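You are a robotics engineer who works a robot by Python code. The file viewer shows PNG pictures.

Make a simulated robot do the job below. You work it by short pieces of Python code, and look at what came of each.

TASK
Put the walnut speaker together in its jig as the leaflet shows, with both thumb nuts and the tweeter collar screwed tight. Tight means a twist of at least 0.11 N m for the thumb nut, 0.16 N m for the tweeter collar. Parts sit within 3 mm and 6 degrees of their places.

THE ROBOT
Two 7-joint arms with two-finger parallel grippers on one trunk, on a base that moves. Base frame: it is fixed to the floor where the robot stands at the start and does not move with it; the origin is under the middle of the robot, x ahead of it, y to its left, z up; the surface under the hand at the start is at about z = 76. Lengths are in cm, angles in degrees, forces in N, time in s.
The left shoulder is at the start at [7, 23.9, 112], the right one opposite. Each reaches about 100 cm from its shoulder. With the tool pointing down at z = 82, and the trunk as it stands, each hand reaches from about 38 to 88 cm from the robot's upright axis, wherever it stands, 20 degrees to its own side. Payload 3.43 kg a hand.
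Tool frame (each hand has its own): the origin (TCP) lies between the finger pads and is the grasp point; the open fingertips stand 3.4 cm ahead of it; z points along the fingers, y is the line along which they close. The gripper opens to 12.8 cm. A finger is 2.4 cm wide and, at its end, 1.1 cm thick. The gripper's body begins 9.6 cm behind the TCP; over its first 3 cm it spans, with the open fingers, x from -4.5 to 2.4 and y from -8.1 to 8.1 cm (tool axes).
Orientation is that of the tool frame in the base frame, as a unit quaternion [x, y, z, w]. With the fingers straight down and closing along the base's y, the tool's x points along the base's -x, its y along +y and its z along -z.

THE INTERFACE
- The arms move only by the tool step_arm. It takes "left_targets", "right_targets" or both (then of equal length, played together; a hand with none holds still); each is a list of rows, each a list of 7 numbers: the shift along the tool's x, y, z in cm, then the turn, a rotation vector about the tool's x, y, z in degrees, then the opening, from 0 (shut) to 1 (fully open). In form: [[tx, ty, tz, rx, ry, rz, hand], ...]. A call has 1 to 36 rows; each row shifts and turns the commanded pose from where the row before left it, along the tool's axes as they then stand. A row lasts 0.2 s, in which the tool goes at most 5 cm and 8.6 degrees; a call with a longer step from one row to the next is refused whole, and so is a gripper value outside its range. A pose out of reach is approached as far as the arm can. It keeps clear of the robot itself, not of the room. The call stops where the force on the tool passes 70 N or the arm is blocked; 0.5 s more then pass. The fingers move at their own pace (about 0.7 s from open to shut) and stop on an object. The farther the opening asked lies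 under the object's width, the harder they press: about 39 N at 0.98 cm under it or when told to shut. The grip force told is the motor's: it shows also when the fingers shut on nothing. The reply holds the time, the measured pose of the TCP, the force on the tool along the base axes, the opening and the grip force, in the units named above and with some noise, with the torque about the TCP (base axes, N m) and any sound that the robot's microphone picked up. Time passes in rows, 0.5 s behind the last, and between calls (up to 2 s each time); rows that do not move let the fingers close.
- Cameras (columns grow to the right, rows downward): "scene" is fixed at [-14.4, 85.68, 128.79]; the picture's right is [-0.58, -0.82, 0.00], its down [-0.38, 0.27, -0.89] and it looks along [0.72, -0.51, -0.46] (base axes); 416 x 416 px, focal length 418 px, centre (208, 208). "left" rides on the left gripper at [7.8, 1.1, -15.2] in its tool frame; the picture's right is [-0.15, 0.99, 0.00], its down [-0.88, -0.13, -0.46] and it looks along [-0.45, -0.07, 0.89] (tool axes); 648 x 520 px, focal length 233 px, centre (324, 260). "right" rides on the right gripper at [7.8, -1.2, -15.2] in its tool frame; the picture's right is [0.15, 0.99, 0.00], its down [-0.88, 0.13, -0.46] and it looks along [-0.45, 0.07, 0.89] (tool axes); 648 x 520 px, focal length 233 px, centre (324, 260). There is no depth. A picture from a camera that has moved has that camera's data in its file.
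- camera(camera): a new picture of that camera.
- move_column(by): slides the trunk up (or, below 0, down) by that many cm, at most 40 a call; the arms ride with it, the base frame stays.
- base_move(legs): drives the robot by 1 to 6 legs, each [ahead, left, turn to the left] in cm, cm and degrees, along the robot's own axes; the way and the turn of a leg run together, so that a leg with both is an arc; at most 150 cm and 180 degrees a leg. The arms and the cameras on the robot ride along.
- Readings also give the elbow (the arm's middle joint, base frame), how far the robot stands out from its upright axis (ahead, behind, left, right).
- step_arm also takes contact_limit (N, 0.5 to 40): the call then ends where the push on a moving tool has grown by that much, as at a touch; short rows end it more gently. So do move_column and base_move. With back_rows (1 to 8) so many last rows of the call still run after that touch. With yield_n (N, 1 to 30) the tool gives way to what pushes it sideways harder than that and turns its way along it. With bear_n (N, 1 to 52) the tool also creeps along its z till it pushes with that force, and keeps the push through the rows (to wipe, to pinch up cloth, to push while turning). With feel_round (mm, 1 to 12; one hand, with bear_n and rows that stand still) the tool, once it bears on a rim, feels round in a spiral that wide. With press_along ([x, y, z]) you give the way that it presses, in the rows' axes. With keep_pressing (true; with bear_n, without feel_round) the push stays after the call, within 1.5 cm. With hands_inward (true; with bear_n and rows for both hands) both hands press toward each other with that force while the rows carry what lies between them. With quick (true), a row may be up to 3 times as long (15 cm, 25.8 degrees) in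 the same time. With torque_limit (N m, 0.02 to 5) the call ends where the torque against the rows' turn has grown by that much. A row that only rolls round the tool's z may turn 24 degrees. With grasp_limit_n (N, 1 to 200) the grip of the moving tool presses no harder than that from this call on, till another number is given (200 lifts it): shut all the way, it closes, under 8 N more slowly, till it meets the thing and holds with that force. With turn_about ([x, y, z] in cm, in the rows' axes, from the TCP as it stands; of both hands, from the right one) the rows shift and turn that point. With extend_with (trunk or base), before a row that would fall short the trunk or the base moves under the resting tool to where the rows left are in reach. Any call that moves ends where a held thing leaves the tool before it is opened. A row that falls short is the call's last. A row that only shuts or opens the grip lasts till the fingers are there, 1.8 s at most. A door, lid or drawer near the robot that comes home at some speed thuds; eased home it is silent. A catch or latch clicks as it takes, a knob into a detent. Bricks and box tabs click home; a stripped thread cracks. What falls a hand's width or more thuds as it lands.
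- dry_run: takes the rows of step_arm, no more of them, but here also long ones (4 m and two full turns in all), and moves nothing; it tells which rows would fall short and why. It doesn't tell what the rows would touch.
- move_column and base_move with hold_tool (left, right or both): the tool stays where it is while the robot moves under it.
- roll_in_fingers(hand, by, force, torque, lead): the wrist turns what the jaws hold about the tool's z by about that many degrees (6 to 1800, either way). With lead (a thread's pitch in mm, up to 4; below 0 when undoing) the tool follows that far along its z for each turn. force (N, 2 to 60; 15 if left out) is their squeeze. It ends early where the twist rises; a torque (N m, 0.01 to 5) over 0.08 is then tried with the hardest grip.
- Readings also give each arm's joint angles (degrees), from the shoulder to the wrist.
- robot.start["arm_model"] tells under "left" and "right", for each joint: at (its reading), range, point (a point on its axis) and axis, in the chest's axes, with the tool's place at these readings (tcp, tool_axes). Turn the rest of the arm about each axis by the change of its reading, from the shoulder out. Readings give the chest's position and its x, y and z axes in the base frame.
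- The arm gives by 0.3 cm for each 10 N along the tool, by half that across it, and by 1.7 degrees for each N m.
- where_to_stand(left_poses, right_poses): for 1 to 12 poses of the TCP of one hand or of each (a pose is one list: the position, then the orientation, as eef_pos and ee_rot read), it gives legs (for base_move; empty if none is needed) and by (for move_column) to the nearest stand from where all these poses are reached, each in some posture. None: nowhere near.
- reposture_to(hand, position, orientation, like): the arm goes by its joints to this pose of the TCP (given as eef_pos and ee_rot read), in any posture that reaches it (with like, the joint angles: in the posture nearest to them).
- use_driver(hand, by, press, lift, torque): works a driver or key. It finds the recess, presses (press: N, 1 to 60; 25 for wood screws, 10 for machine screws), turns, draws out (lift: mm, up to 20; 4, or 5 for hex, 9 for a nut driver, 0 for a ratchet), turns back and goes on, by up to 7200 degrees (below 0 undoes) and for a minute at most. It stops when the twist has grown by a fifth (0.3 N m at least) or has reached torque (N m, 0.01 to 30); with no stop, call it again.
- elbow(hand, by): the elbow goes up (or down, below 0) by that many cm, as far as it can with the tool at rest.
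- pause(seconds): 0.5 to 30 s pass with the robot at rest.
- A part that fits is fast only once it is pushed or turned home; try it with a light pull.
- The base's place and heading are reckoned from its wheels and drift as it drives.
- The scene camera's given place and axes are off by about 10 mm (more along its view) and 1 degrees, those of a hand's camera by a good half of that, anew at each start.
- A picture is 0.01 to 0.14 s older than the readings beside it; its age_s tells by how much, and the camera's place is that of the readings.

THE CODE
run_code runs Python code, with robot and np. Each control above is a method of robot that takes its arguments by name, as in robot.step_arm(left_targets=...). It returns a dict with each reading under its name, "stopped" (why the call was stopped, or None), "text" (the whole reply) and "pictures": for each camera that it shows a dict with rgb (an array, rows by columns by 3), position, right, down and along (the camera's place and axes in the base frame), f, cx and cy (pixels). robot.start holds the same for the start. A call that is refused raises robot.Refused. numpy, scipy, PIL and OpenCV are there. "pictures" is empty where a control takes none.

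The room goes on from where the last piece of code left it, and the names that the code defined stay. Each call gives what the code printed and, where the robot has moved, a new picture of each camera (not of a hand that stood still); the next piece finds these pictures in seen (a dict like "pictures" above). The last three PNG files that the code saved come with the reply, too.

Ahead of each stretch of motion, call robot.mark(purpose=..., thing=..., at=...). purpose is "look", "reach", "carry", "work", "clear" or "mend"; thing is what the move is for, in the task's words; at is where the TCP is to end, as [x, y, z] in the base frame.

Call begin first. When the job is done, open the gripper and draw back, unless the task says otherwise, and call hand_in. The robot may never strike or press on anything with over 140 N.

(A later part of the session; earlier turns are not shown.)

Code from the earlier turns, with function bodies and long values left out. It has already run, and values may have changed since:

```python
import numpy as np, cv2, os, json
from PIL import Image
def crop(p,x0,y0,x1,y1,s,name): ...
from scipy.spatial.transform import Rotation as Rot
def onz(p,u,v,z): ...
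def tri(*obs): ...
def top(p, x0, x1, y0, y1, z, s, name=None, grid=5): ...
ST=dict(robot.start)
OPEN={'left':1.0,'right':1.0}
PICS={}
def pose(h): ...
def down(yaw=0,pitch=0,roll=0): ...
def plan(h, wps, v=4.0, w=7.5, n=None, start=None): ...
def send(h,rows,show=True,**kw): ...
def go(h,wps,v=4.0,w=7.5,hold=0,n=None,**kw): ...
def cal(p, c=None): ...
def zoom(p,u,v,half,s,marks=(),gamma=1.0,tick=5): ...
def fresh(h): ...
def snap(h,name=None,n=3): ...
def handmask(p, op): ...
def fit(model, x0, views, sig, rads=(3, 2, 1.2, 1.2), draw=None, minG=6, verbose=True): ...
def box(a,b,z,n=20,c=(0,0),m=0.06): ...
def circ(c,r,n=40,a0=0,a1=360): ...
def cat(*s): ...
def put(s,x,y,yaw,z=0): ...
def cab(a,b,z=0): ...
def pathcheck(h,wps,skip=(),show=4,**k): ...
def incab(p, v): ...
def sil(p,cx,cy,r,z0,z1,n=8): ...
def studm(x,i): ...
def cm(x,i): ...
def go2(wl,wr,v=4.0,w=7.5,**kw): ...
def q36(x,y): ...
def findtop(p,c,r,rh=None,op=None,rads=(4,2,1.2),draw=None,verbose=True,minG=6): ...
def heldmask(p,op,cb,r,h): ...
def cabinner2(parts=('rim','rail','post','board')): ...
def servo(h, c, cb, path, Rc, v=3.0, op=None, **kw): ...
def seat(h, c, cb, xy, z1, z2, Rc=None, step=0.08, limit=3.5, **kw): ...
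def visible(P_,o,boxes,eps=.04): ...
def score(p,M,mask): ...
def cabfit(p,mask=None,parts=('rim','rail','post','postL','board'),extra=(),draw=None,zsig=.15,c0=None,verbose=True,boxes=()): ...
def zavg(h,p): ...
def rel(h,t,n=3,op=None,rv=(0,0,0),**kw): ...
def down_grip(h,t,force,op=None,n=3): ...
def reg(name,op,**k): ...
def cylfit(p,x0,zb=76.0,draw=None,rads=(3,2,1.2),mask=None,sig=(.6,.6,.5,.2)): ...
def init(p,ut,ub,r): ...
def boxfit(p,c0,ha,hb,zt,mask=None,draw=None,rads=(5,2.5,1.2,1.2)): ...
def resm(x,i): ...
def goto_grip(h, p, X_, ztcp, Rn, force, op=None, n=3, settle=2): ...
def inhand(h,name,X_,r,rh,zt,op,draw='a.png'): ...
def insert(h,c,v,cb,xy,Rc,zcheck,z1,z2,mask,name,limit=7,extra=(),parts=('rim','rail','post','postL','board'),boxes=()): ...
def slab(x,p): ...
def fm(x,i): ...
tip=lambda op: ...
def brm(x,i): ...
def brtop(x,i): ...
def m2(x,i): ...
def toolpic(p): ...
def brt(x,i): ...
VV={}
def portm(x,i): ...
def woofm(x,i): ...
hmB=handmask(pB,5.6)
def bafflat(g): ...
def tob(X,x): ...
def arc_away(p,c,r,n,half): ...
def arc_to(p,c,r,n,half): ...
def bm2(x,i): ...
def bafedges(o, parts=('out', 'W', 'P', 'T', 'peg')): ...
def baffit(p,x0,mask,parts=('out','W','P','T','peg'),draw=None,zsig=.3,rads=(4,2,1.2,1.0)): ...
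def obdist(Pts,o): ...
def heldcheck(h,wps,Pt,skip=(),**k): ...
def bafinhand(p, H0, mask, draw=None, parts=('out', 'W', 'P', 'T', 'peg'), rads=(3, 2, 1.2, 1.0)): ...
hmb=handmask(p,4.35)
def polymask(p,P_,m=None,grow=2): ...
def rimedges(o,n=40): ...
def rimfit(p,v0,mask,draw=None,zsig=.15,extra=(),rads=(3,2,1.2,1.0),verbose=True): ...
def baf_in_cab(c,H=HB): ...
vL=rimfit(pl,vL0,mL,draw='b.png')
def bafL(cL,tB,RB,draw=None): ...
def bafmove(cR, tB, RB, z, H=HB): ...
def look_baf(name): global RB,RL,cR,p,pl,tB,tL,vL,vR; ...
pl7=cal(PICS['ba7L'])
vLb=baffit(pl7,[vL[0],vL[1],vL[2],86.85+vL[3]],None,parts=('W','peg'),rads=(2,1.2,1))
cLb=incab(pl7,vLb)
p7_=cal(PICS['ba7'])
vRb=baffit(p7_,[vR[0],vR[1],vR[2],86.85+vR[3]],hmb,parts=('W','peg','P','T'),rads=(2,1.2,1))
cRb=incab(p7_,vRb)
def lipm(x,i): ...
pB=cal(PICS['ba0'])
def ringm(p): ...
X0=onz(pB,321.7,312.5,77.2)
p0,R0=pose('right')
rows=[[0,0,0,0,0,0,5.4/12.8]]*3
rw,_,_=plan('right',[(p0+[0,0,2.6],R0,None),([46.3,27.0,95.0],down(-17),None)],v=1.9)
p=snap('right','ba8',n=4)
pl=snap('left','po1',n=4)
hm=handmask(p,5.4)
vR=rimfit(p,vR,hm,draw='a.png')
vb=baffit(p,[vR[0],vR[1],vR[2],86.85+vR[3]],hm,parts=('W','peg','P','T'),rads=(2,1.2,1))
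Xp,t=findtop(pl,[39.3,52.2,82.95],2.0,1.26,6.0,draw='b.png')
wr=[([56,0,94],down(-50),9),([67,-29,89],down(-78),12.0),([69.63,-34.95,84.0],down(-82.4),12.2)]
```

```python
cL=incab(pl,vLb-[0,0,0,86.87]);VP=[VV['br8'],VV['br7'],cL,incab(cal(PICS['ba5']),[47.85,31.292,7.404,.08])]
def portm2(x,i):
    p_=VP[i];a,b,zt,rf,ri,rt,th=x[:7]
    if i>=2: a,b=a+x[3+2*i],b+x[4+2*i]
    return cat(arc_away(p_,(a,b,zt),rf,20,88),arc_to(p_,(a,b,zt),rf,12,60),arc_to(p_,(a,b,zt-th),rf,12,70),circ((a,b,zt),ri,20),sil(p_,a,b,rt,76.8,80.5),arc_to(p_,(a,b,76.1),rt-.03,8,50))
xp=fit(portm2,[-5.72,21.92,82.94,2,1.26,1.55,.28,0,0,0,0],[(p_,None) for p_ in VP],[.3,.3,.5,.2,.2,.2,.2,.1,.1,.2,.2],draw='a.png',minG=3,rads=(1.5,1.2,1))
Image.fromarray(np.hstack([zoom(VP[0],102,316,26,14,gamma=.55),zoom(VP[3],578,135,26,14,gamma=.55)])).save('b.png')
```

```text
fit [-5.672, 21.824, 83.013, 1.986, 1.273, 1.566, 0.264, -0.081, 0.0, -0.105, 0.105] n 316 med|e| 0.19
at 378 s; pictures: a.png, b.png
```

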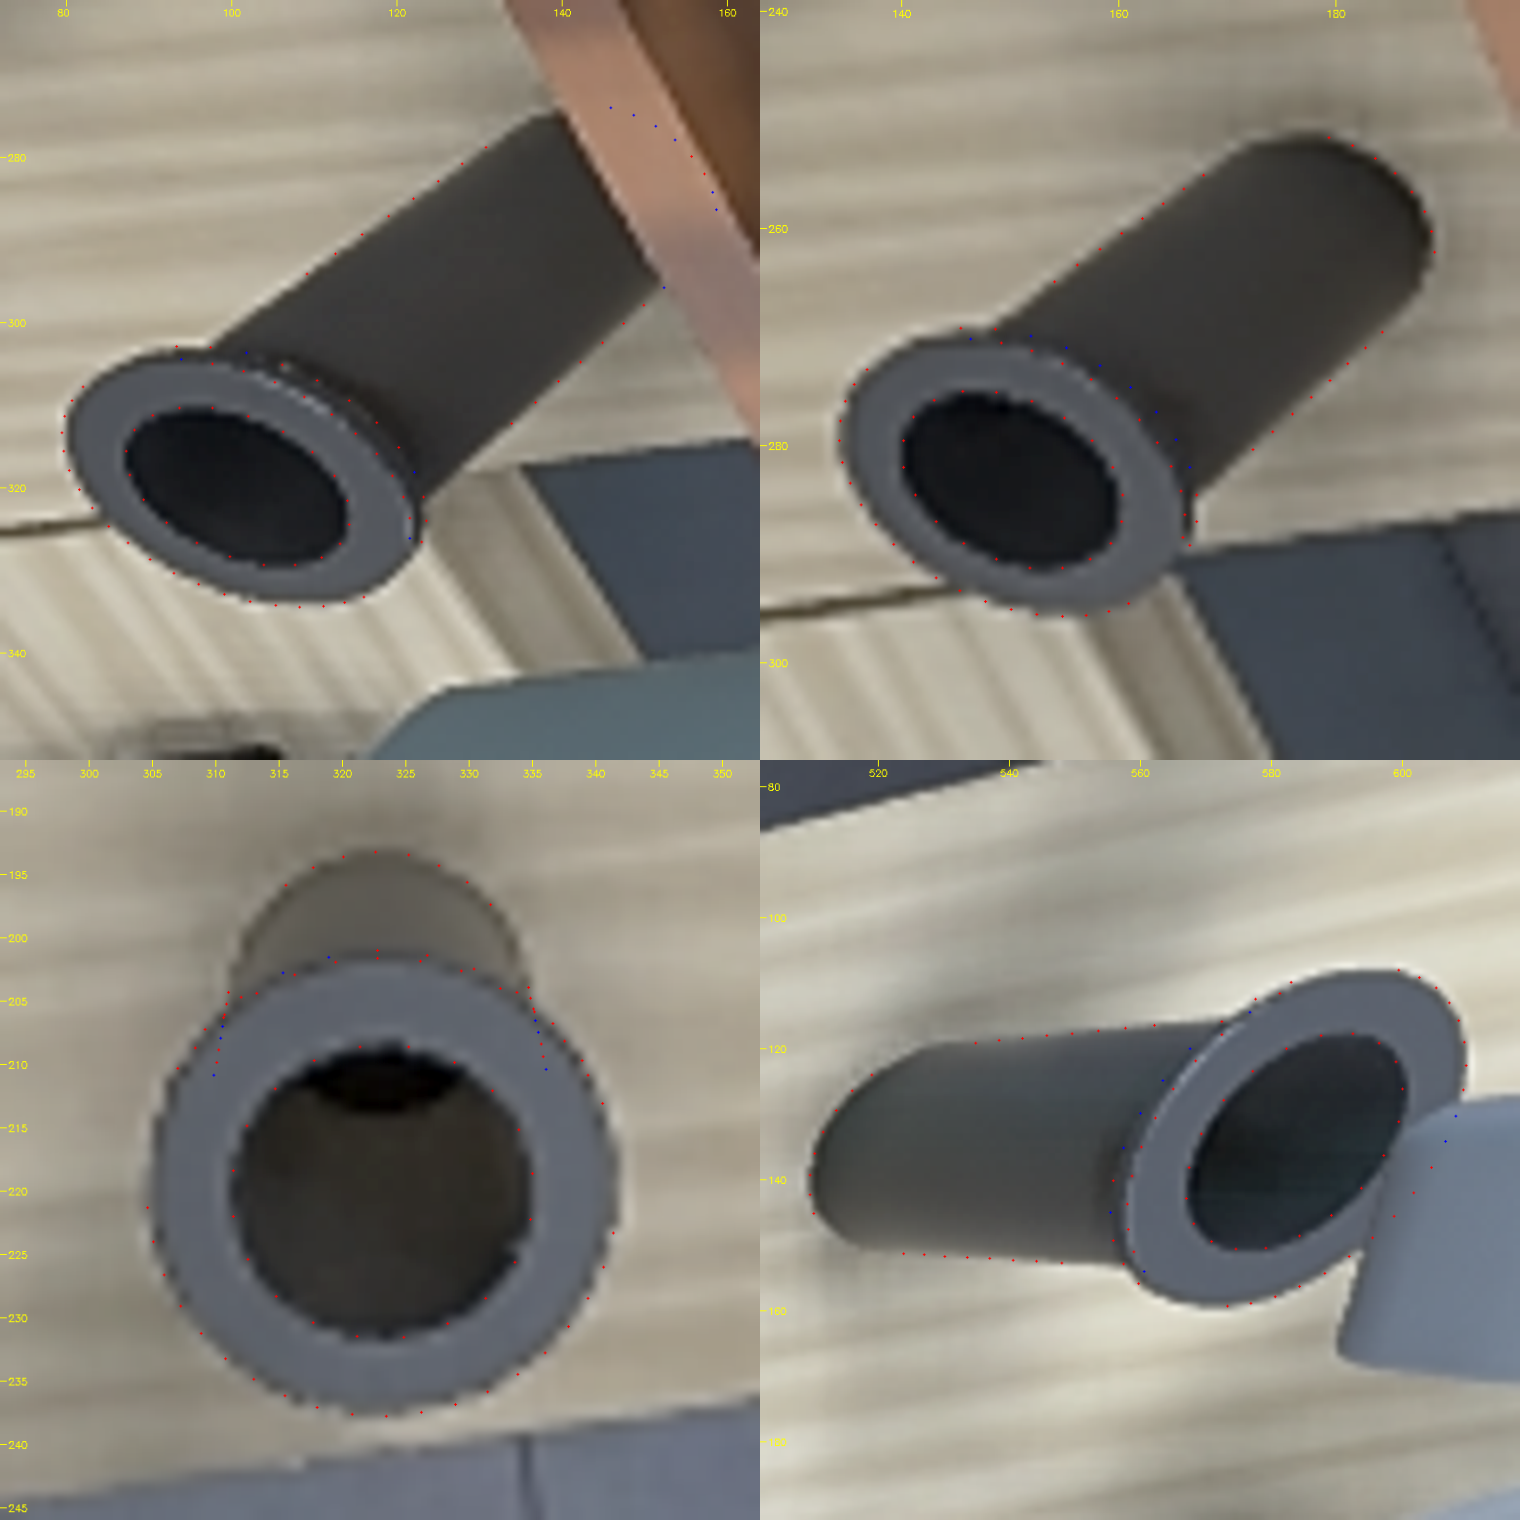

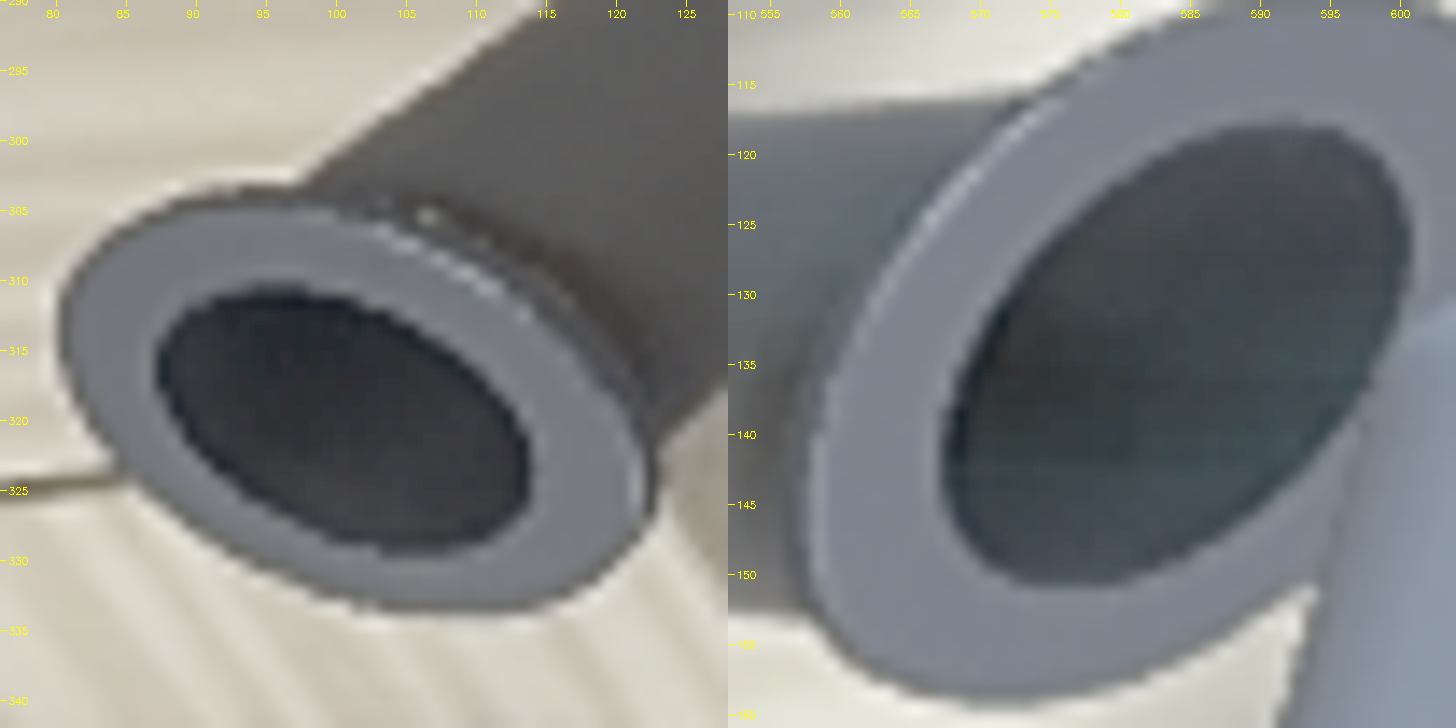

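```python
robot.mark(purpose='reach',thing='port tube',at=[39.1,52.3,86.0])
fresh('right');a_,b_=pl['tcp'],pl['R'];ST['left_eef_pos']=a_.tolist();ST['left_ee_rot']=Rot.from_matrix(b_).as_quat().tolist()
print(a_,zavg('left',pl),cL['tcp'])
wl=[([Xp[0],Xp[1],a_[2]-(cL['tcp'][2]-86.15)],down(187.5),5.0)]
r=go2(wl,wr)
pl=snap('left','po2',n=4);p=snap('right','g0',n=4)
cL=incab(pl,rimfit(pl,vL,handmask(pl,5.0),rads=(4,2,1.2,1)));print(cL['tcp'])
xq=fit(lambda x,i:cat(circ(x,1.99,30),circ(x,1.27,20)),[Xp[0],Xp[1],83.0],[(pl,handmask(pl,5))],[.5,.5,.3],rads=(4,2,1.2),draw='a.png');print((xq-pl['tcp'])@pl['R'])
Image.fromarray(zoom(p,324,215,90,6,tick=10)).save('b.png')
```

```text
[39.19263668 52.26652554 92.00240871] 92.05120435716407 [-5.68949382 21.79766577 91.8602238 ]
t 383.4 stopped: None
  left [39.24, 51.94, 86.32] yaw -172.4 z [ 0.  0. -1.] F [0.4, 0.3, -0.4] T [0.01, -0.03, 0.0] open 5.04 grip 0.0 q [102.1, 63.3, -109.1, 117.9, -89.2, 80.0, 39.0]
  right [69.45, -35.06, 83.99] yaw -82.3 z [ 0.    -0.003 -1.   ] F [0.2, 1.2, -0.3] T [0.01, 0.03, -0.02] open 12.18 grip 0.0 q [75.6, 84.6, -81.4, 107.9, -93.3, 84.9, -52.1]
fit [47.679, 31.118, 7.515, 0.017] n 125 med|e| 0.23
[-5.71663481 21.77804158 86.26921182]
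fit [39.171, 52.146, 83.15] n 50 med|e| 0.10
[ 0.03298773 -0.18330869  3.13610004]
at 383 s; pictures: scene, right, left, a.png, b.png
```

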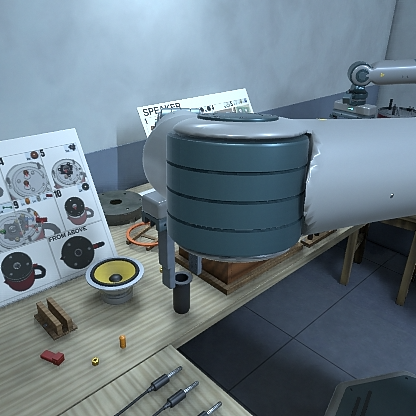

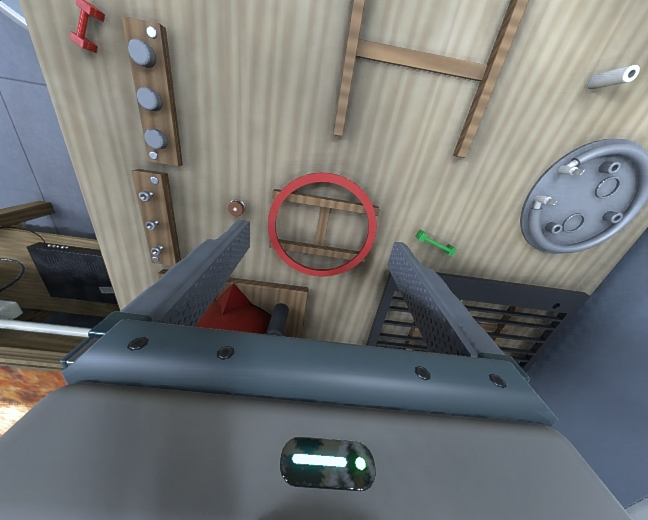

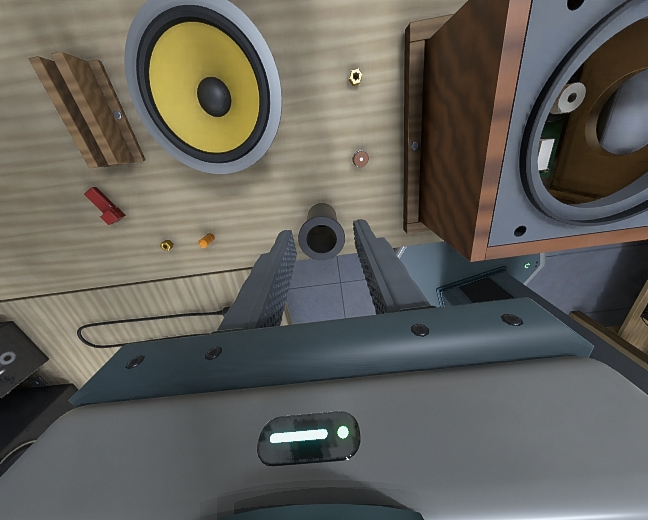

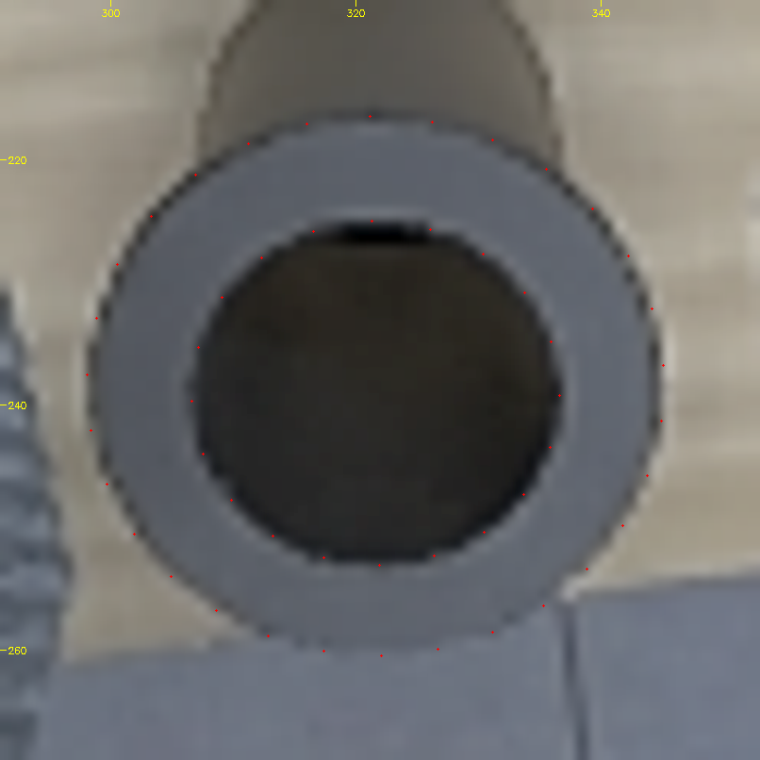

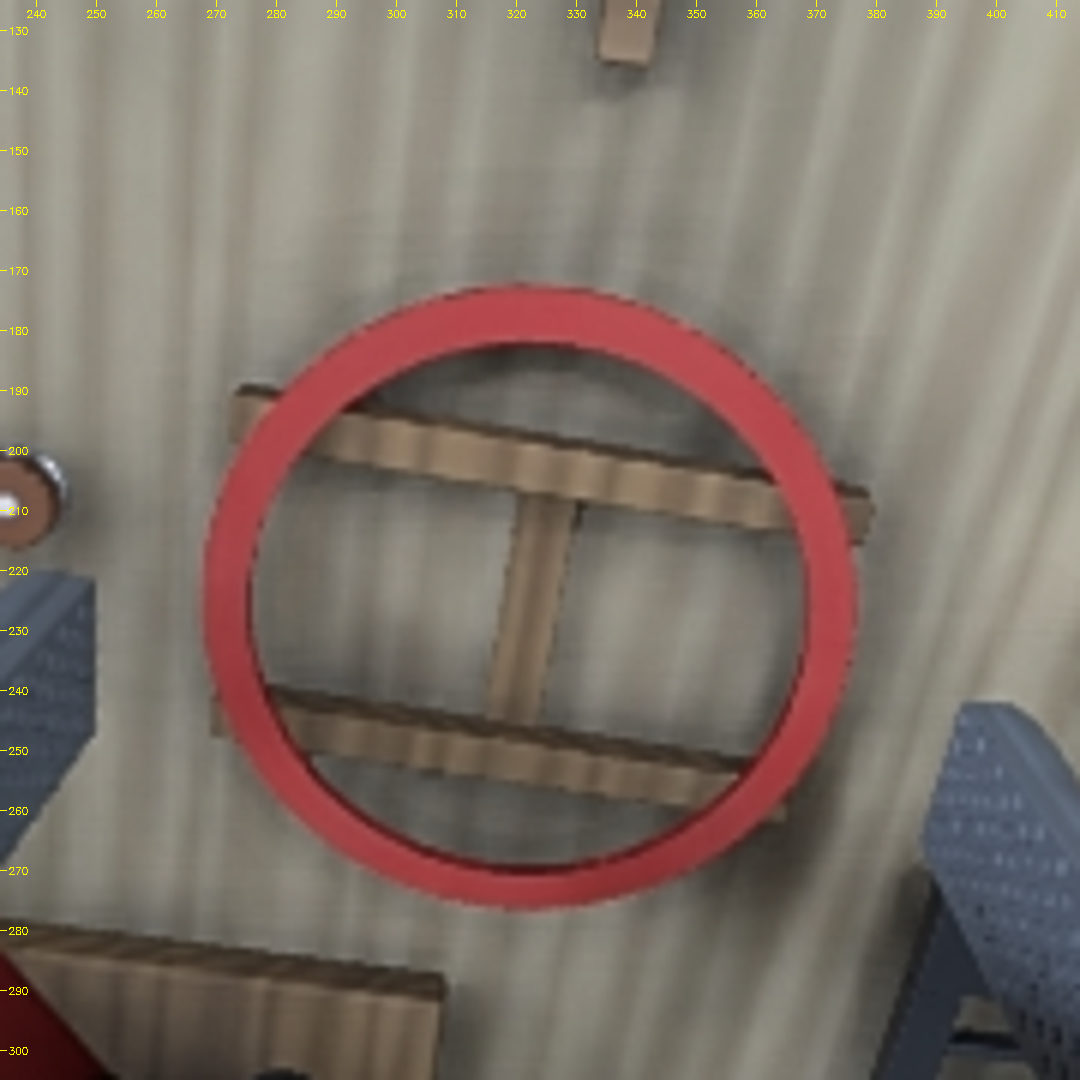

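```python
r=down_grip('left',[0.03,-0.18,0.22],14,op=4.6,n=2)
pl=snap('left','po3',n=4);cL=incab(pl,rimfit(pl,vL,handmask(pl,4.0),rads=(4,2,1.2,1)));print(cL['tcp'])
xq=fit(lambda x,i:cat(circ(x,1.99,30),circ(x,1.27,20)),[xq[0],xq[1],83.05],[(pl,handmask(pl,3.95))],[.5,.5,.3],rads=(4,2,1.2),draw='a.png');print((xq-pl['tcp'])@pl['R'])
```

```text
t 385.5 stopped: None
  left [39.28, 52.34, 86.1] yaw -172.5 z [-0.004  0.002 -1.   ] F [-0.1, 0.4, 0.7] T [-0.02, 0.01, 0.02] open 3.86 grip 11.6 q [101.8, 63.3, -109.1, 117.5, -89.2, 80.1, 38.7]
fit [47.53, 31.18, 7.579, 0.022] n 126 med|e| 0.26
[-5.70004799 21.97709718 86.05689009]
fit [39.024, 52.205, 83.196] n 41 med|e| 0.15
[0.05238677 0.02263914 2.88303779]
at 386 s; pictures: scene, left, a.png
```

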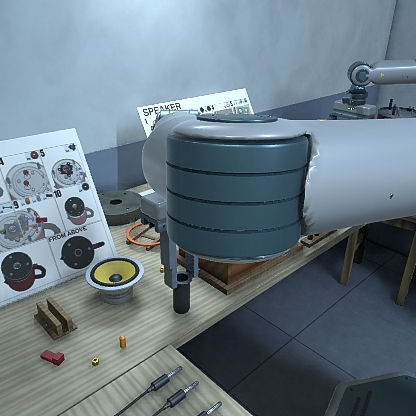

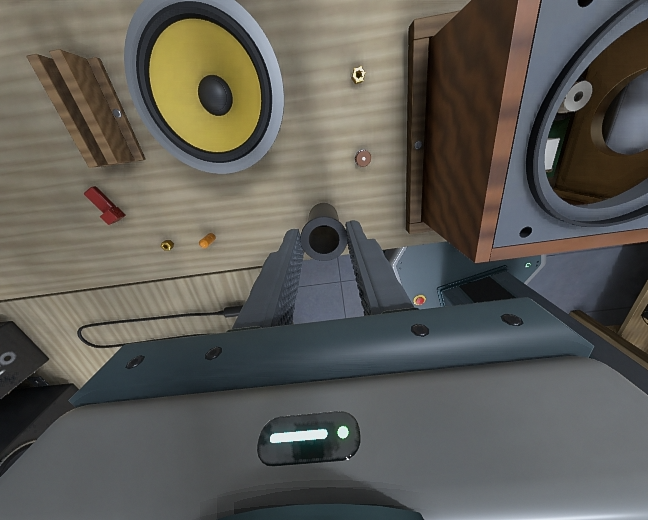

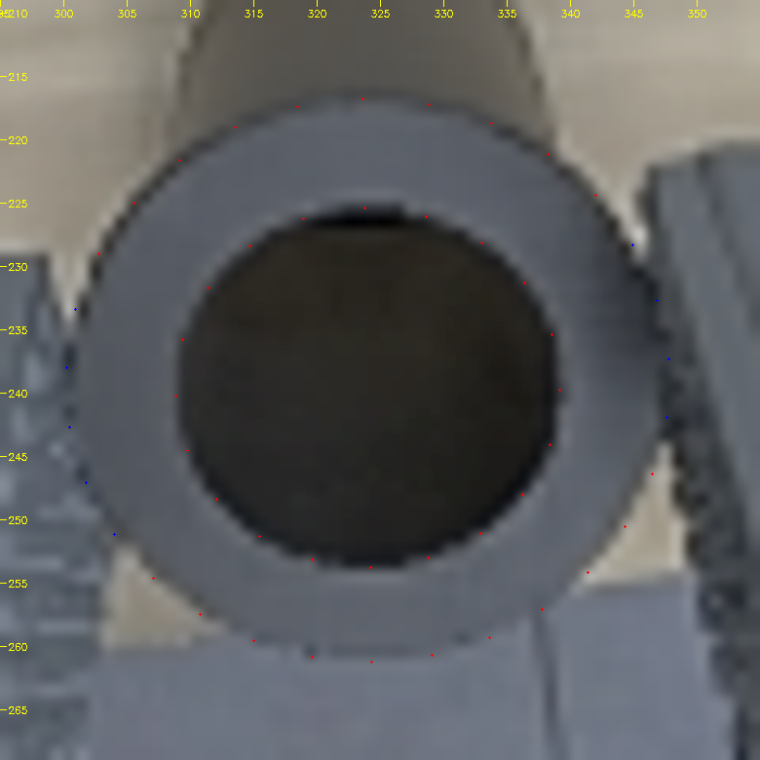

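```python
robot.mark(purpose='carry',thing='port tube',at=cab(-3.59,-5.4,90.2).round(1).tolist())
p0,R0=pose('left');Rn=down(187.45)
w=[(p0+[0,0,4],R0,None),(cab(-5.4,19,97),Rn,None),(cab(-4.6,8,100.3),Rn,None),(cab(-3.7,-3.5,99.6),Rn,None),(cab(-3.59,-5.4,98.2),Rn,None)]
Pt=np.vstack([circ((0,0,z),1.55,12)[0] for z in(10.06,8,6)]);heldcheck('left',w,Pt,skip=('port',));pathcheck('left',w,skip=('port',))
r=go('left',w,v=3.6)
pl=snap('left','po4',n=4);crop(pl,140,90,500,340,3.2,'b.png')
def topfit(p,v0,mask,parts=('W','peg','P','T'),draw=None,rads=(4,2,1.2,1.0),extra=(),zsig=.15):
    # the cabinet with its baffle on
    o=incab(p,v0)['position'];B_=bafedges(o-[0,0,86.87],parts);M=cat(box(7.5,11.5,86.8,24,m=.03),box(6.47,10.47,86.83,24,m=.03),(B_[0]+[0,0,86.87],B_[1]),*extra)
    return fit(lambda x,i:put(M,*x),v0,[(p,mask)],[1,1,1,zsig],minG=4,rads=rads,draw=draw)
mP=heldmask(pl,3.9,[0,0,10.06],1.55,7);mP=polymask(toolpic(pl),circ((0,0,3.05),2.05,24)[0],mP,1)
vL=topfit(pl,[47.65,31.25,7.47,0],mP,draw='a.png');cL=incab(pl,vL);print(cL['tcp'],cL['R'][:,2])
tp=toolpic(pl)
def portin(x,i):
    a,b,zt,ba,bb=x;top_=np.array([a,b,zt]);bot=np.array([ba,bb,zt+6.9]);S1=sil(tp,ba,bb,1.55,zt+4.5,zt+6.7)
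    return cat(circ(top_,1.99,30),circ(top_,1.27,20),arc_to(tp,bot,1.53,14,75))
xi=fit(portin,[0,0,3.05,0,0],[(tp,handmask(pl,3.9))],[.3,.3,.05,.4,.4],minG=3,rads=(3,2,1.2),draw='c.png')
tp3=toolpic(cal(PICS['po3']));print('at pick:');xi3=fit(portin,[0,0,3.05,0,0],[(tp3,handmask(pl,3.9))],[.3,.3,.05,.4,.4],minG=3,rads=(3,2,1.2))
```

```text
[('cN', (1.9, 10)), ('cL', (2.9, 4)), ('cR', (3.8, 10)), ('woofer', (6.2, 0)), ('cF', (8.6, 10))]
11 rows; ik 0 [ 113.   30. -101.  122.  -72.   81.   74.] every row is in reach
    ((6.5, 'fing', 'woofer'), 0, [39.0, 52.0, 87.0])
    ((7.8, 'fing', 'woofer'), 1, [39.0, 52.0, 90.0])
    ((8.2, 'fing', 'cN'), 10, [45.0, 25.0, 98.0])
    ((9.1, 'fing', 'cL'), 4, [41.0, 45.0, 99.0])
t 388.9 stopped: None
  left [44.97, 25.49, 98.28] yaw -172.4 z [ 0.004 -0.002 -1.   ] F [0.7, 0.1, 0.1] T [0.01, 0.01, -0.01] open 3.85 grip 11.4 q [112.8, 30.5, -100.3, 123.0, -72.8, 80.5, 74.9]
fit [47.577, 31.148, 7.545, -0.092] n 250 med|e| 0.22
[-3.46399636 -5.37086261 98.27971873] [ 0.00422676 -0.0046321  -0.99998034]
fit [0.006, 0.018, 2.988, 0.254, 0.041] n 54 med|e| 0.10
at pick:
fit [0.028, 0.02, 2.952, 0.069, 0.009] n 54 med|e| 0.14
at 389 s; pictures: scene, left, b.png, a.png, c.png
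```

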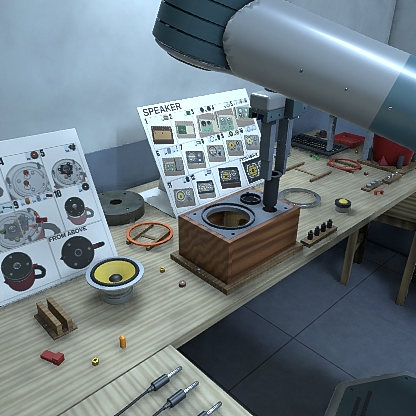

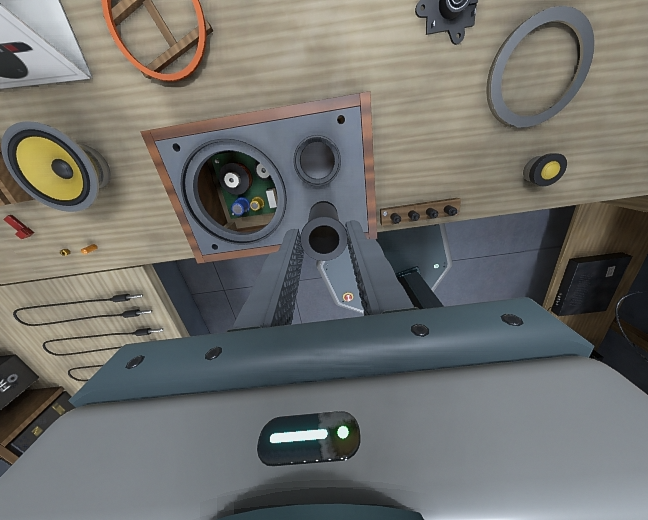

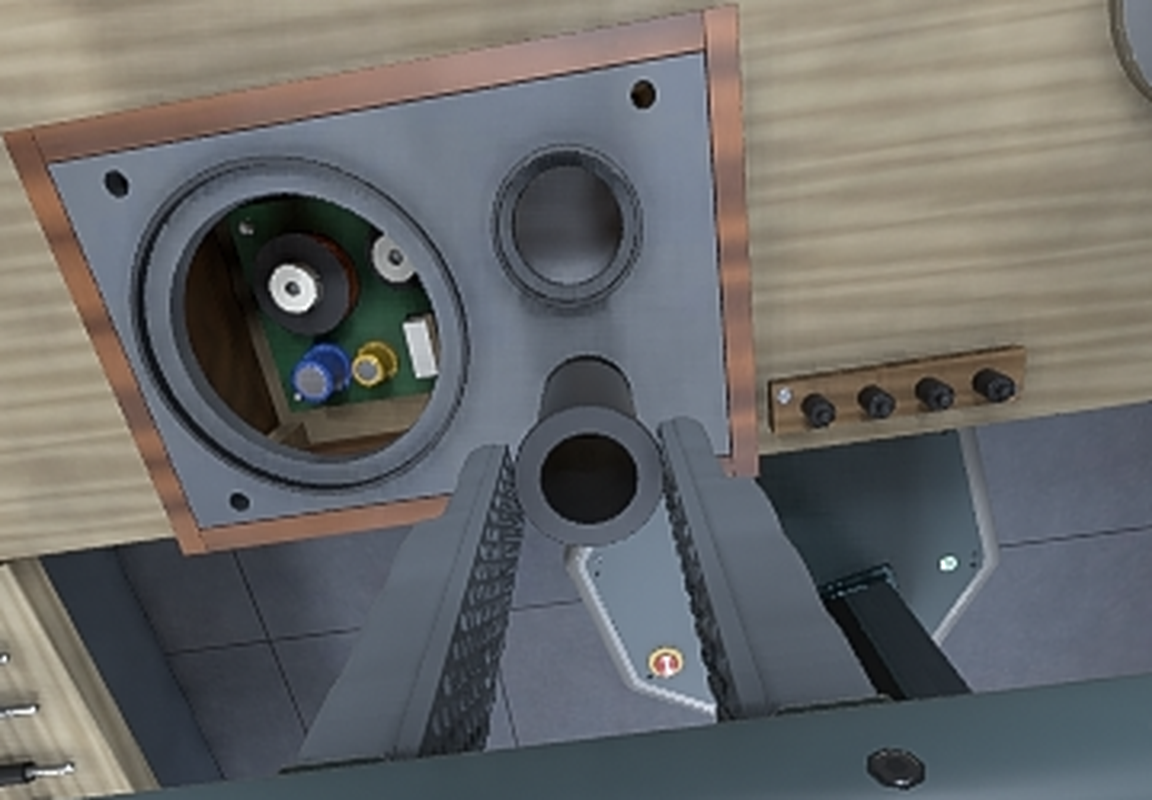

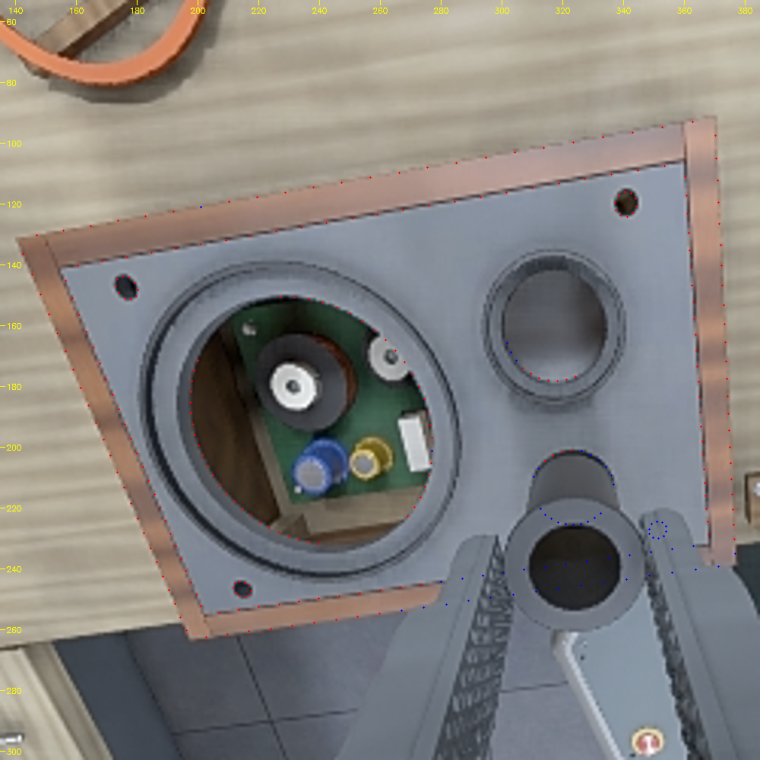

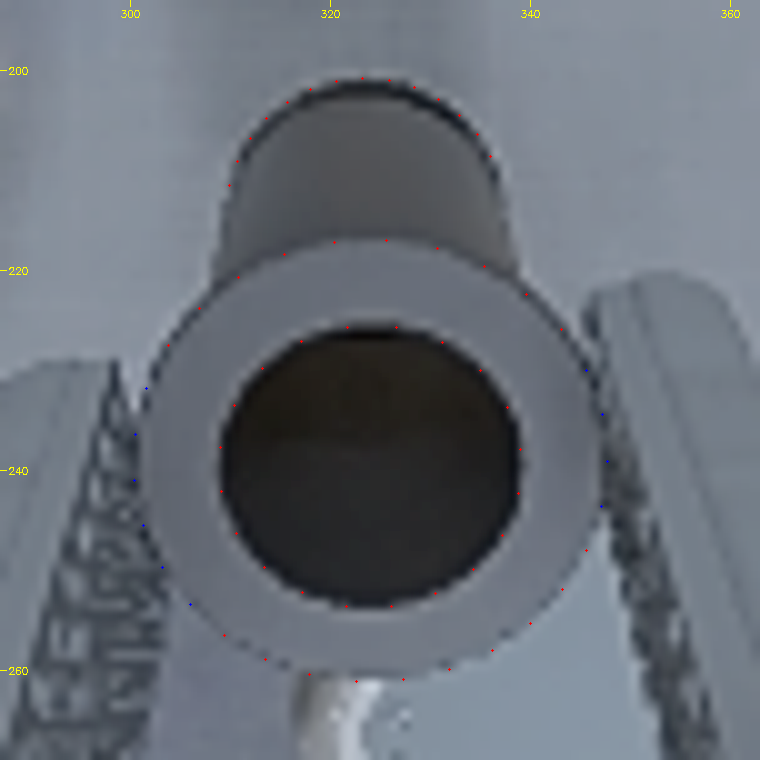

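```python
cb=np.array([0.04,0.015,9.97]);Rc=down(180);xy=(-3.59,-5.4)
servo('left',cL,cb,[(*xy,87.4)],Rc,v=1.2)
pl=snap('left','po5',n=4);vL=topfit(pl,vL,mP,parts=('W','peg','T'));cL=incab(pl,vL);bt=cL['tcp']+cL['R']@cb;print(bt.round(3),cL['R'][:,2].round(4))
r=seat('left',cL,cb,xy,87.15,86.0,Rc=Rc,step=.15,limit=3)
pl=snap('left','po6',n=4);vL=topfit(pl,vL,mP,parts=('W','peg','T'));cL=incab(pl,vL);bt=cL['tcp']+cL['R']@cb;print(bt.round(3),cL['R'][:,2].round(4))
Image.fromarray(zoom(pl,324,228,36,12)).save('c.png')
```

```text
t 389.7 stopped: None
  left [44.88, 25.52, 97.36] yaw -173.0 z [-0.004  0.002 -1.   ] F [-0.1, -0.6, 0.8] T [0.02, -0.03, 0.01] open 3.85 grip 11.7 q [112.1, 30.2, -100.8, 123.4, -73.6, 80.4, 74.9]
fit [47.559, 31.206, 7.669, 0.002] n 245 med|e| 0.28
[-3.647 -5.35  87.395] [-0.0044  0.0057 -1.    ]
t 392.1 stopped: None
  left [45.0, 25.54, 96.18] yaw -172.5 z [ 0.    -0.004 -1.   ] F [-0.9, -0.7, -0.1] T [-0.06, 0.1, -0.01] open 3.85 grip 11.5 q [110.8, 30.4, -101.5, 123.8, -75.4, 79.4, 75.7]
fit [47.601, 31.175, 7.377, -0.028] n 246 med|e| 0.23
[-3.502 -5.362 86.137] [-9.0e-04 -3.7e-03 -1.0e+00]
at 392 s; pictures: scene, left, c.png
```

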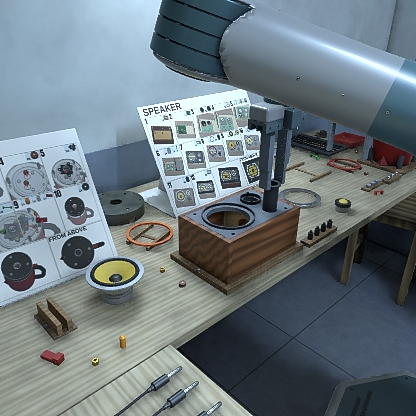

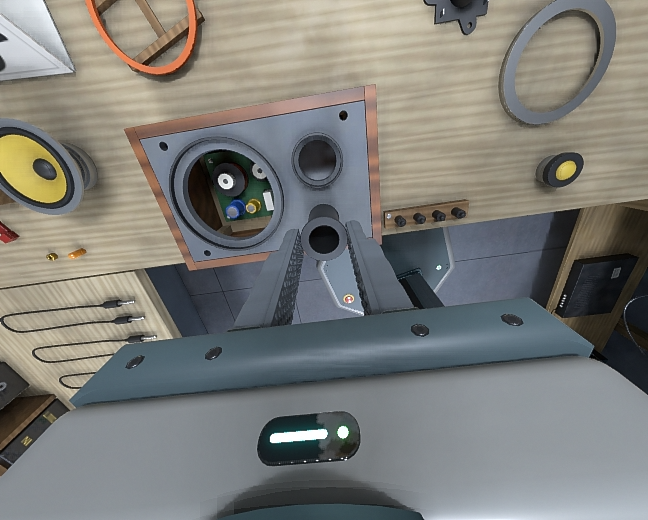

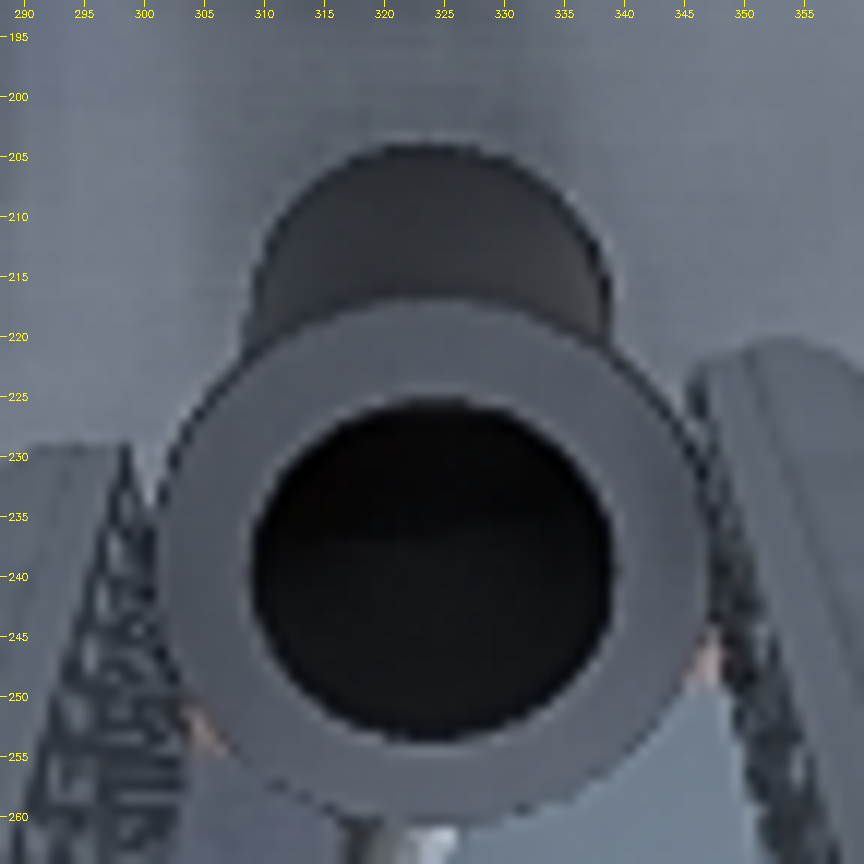

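```python
r=seat('left',cL,cb,(-3.57,-5.39),80.75,79.7,Rc=Rc,step=.08,limit=7)
pl=snap('left','po7',n=4);vL=topfit(pl,vL,mP,parts=('W','peg','T'));cL=incab(pl,vL);bt=cL['tcp']+cL['R']@cb;print(bt.round(3),cL['R'][:,2].round(4))
xq=fit(lambda x,i:cat(circ(x,1.99,30),circ(x,1.27,20)),[-3.59,-5.4,87.25],[(cL,handmask(pl,3.9))],[.3,.3,.3],rads=(3,2,1.2),draw='a.png')
```

```text
t 396.4 stopped: stopped in row 19 (left hand): the force on the tool changed by as much as was asked; the commanded pose now lies on the row's line, as far along as the tool got
  left [44.94, 25.45, 90.43] yaw -172.5 z [ 0.004  0.002 -1.   ] F [0.0, -0.5, -0.3] T [0.02, -0.02, -0.03] open 3.85 grip 11.1 q [105.9, 29.5, -105.3, 125.3, -83.1, 76.2, 78.5]
fit [47.659, 31.19, 7.389, -0.095] n 255 med|e| 0.24
[-3.502 -5.396 80.432] [ 0.0039  0.0015 -1.    ]
fit [-3.548, -5.402, 87.454] n 40 med|e| 0.16
at 396 s; pictures: scene, left, a.png
```

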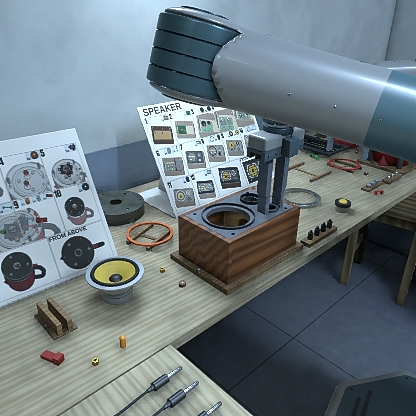

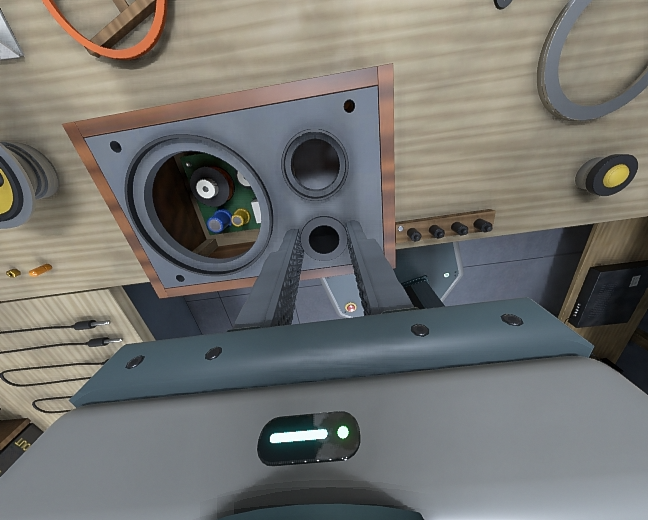

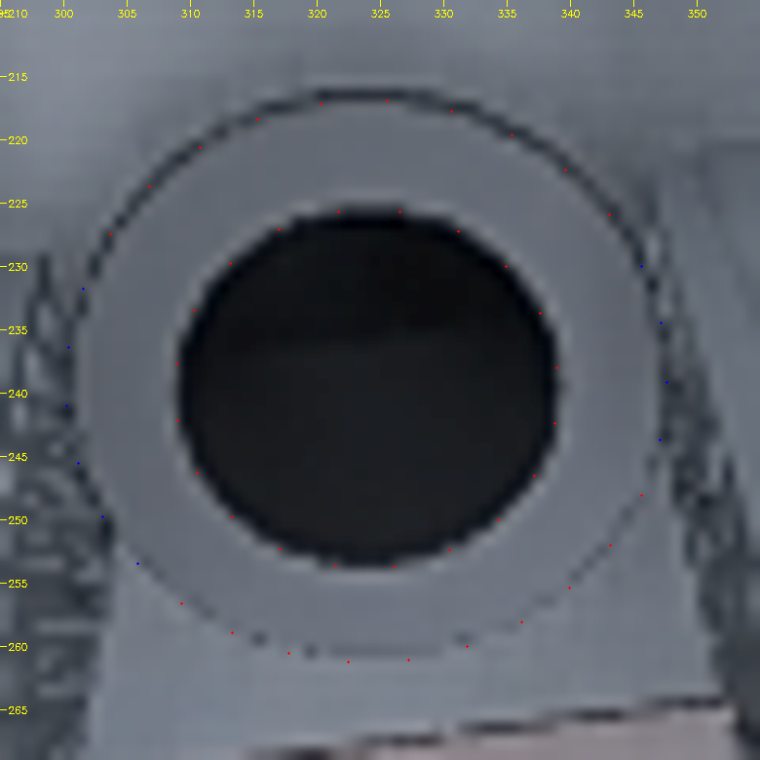

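```python
robot.mark(purpose='work',thing='port tube',at=cab(-3.59,-5.4,90.5).round(1).tolist())
o=4.6/12.8
r=send('left',[[0,0,0,0,0,0,o],[0,0,0,0,0,0,o],[0,0,-0.35,0,0,0,o],[0,0,-0.45,0,0,0,o]]);print([l for l in r['text'].split('\n') if 'heard' in l])
pl=snap('left','po8',n=4);mP2=polymask(toolpic(pl),circ((0,0,3.8),2.2,24)[0],handmask(pl,4.6),1);vL=topfit(pl,vL,mP2,parts=('W','peg','T'));cL=incab(pl,vL);print(cL['tcp'])
xq=fit(lambda x,i:cat(circ(x,1.99,30),circ(x,1.27,20)),[-3.59,-5.4,87.25],[(cL,handmask(pl,4.6))],[.3,.3,.3],rads=(3,2,1.2),draw='a.png')
xq=fit(lambda x,i:cat(circ(x,1.99,30),circ(x,1.27,20)),[-3.59,-5.4,87.25],[(cL,handmask(pl,4.6))],[.001,.3,.3],rads=(3,2,1.2))
```

```text
t 397.9 stopped: None
  left [44.98, 25.57, 91.31] yaw -172.5 z [ 0.004  0.002 -1.   ] F [-1.4, -1.2, -0.5] T [0.0, -0.01, 0.0] open 4.61 grip 0.1 q [106.6, 29.6, -104.7, 125.2, -82.1, 76.7, 78.3]
[]
fit [47.572, 31.159, 7.586, -0.134] n 250 med|e| 0.26
[-3.62289747 -5.4027859  91.20914264]
fit [-3.435, -5.431, 87.501] n 48 med|e| 0.18
fit [-3.59, -5.396, 87.154] n 48 med|e| 0.23
at 398 s; pictures: scene, left, a.png
```

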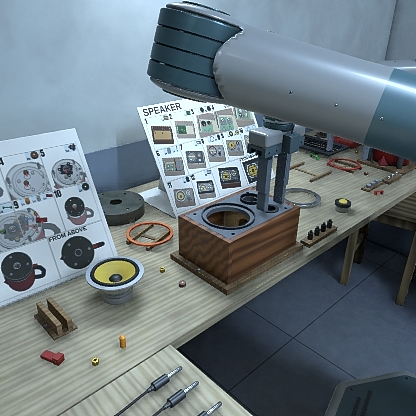

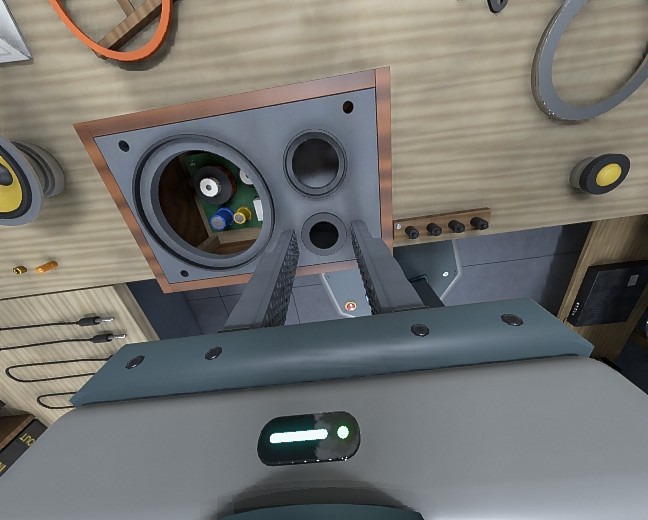

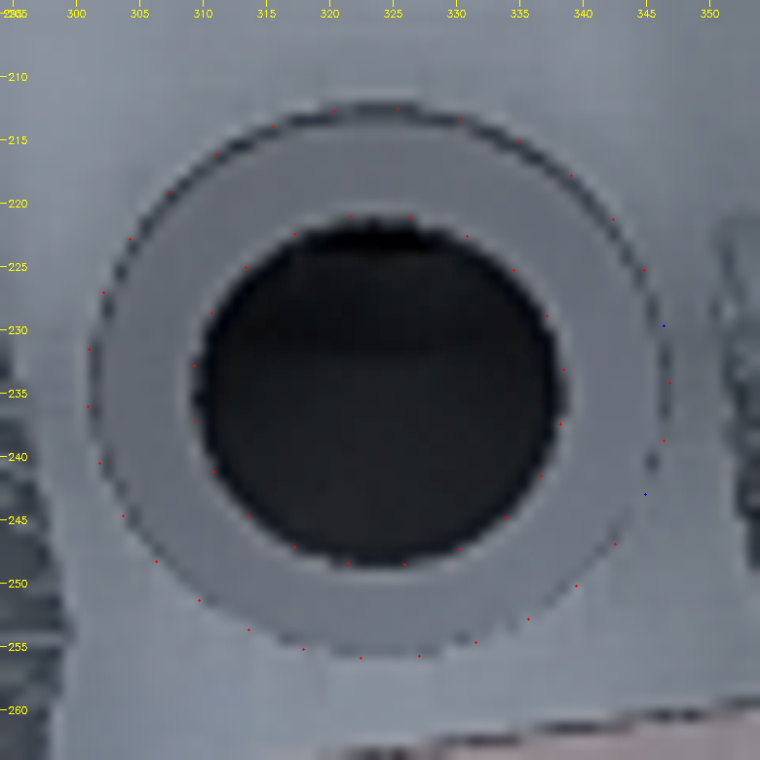

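```python
o=2.6/12.8
rows=[[0,0,0,0,0,0,o]]*2+[[0,0,.12,0,0,0,o]]*10
r=send('left',rows,contact_limit=12);print([l for l in r['text'].split('\n') if 'heard' in l])
pl=snap('left','po9',n=4);vL=topfit(pl,vL,mP|handmask(pl,2.6),parts=('W','peg','T'));cL=incab(pl,vL);print(cL['tcp'])
```

```text
t 401.7 stopped: stopped in row 12 (left hand): the force on the tool changed by as much as was asked; the commanded pose now lies on the row's line, as far along as the tool got
  left [44.75, 25.58, 90.63] yaw -172.5 z [ 0.002  0.    -1.   ] F [-0.5, -0.9, 2.6] T [0.02, 0.06, 0.0] open 2.61 grip 0.2 q [105.9, 29.8, -104.8, 125.2, -82.7, 76.5, 78.3]
['heard: snap']
fit [47.675, 31.165, 7.435, -0.025] n 252 med|e| 0.25
[-3.62597254 -5.34543726 90.69216113]
at 402 s; pictures: scene, left
```

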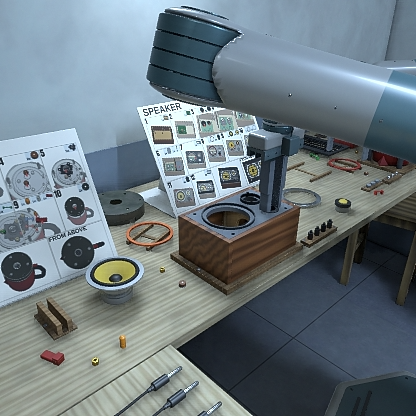

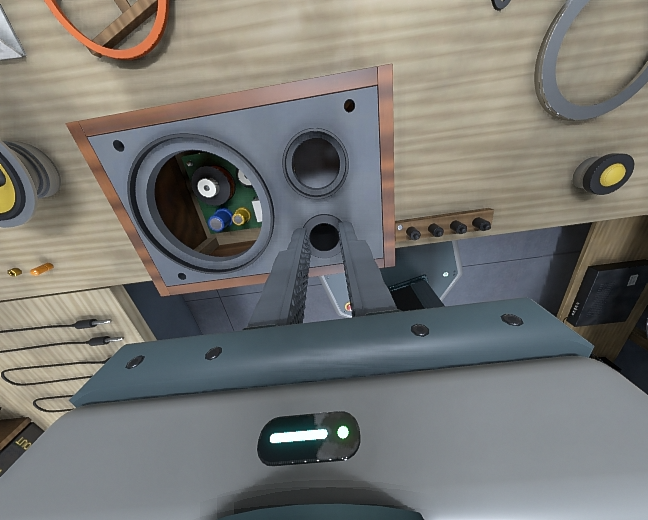

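```python
c0_=incab(cal(PICS['po0']),[47.674,31.283,7.525,0.063]);c1_=VV['br5'];c2_=incab(cal(PICS['ba8']),[47.85,31.38,7.39,0.0]);c3_=incab(cal(PICS['br3']),[47.6,31.25,7.47,0])
VW=[c0_,c1_,c2_,incab(cal(PICS['po5']),[47.559,31.206,7.669,0.002])]
X,e=tri((c0_,238.5,107.5),(c1_,101,193.5),(c2_,581.5,196));print(X,e)
def wf(x,i):
    p_=VW[i];a,b,zt,rf,rs,th=x
    return cat(arc_away(p_,(a,b,zt),rf,30,88),circ((a,b,zt),rs,40),arc_to(p_,(a,b,zt-th),rf,20,60))
X0=onz(c0_,233.5,98,81.3);print(X0)
xw=fit(wf,[X[0],X[1],81.3,5.39,4.55,.3],[(p_,None) for p_ in VW],[.5,.5,.8,.3,.3,.2],draw='a.png',minG=4,rads=(4,3,2,1.2));print(cab(*xw[:3]))
pg=cal(PICS['g0'])
xg=fit(ringm(pg),[69.6,-34.95,77.15,5.39,4.6,.3],[(pg,handmask(pg,12.2))],[.5,.5,.5,.01,.2,.2],minG=4,rads=(3,2,1.2,.8),draw='b.png');print((xg[:3]-pg['tcp'])@pg['R'],pg['tcp'])
```

```text
[ 5.8  28.76 79.48] [array([-0.7,  2.5]), array([0.5, 0.3]), array([-1.2,  2.1])]
[ 6.48070957 28.34365742 81.3       ]
fit [5.812, 28.478, 81.425, 5.346, 4.562, 0.338] n 315 med|e| 0.27
[49.87030586 60.24088187 81.42505862]
fit [69.514, -35.189, 77.251, 5.39, 4.632, 0.365] n 156 med|e| 0.13
[0.05785445 0.01467228 6.74236434] [ 69.50311326 -35.2427164   83.99298437]
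at 402 s; pictures: a.png, b.png
```

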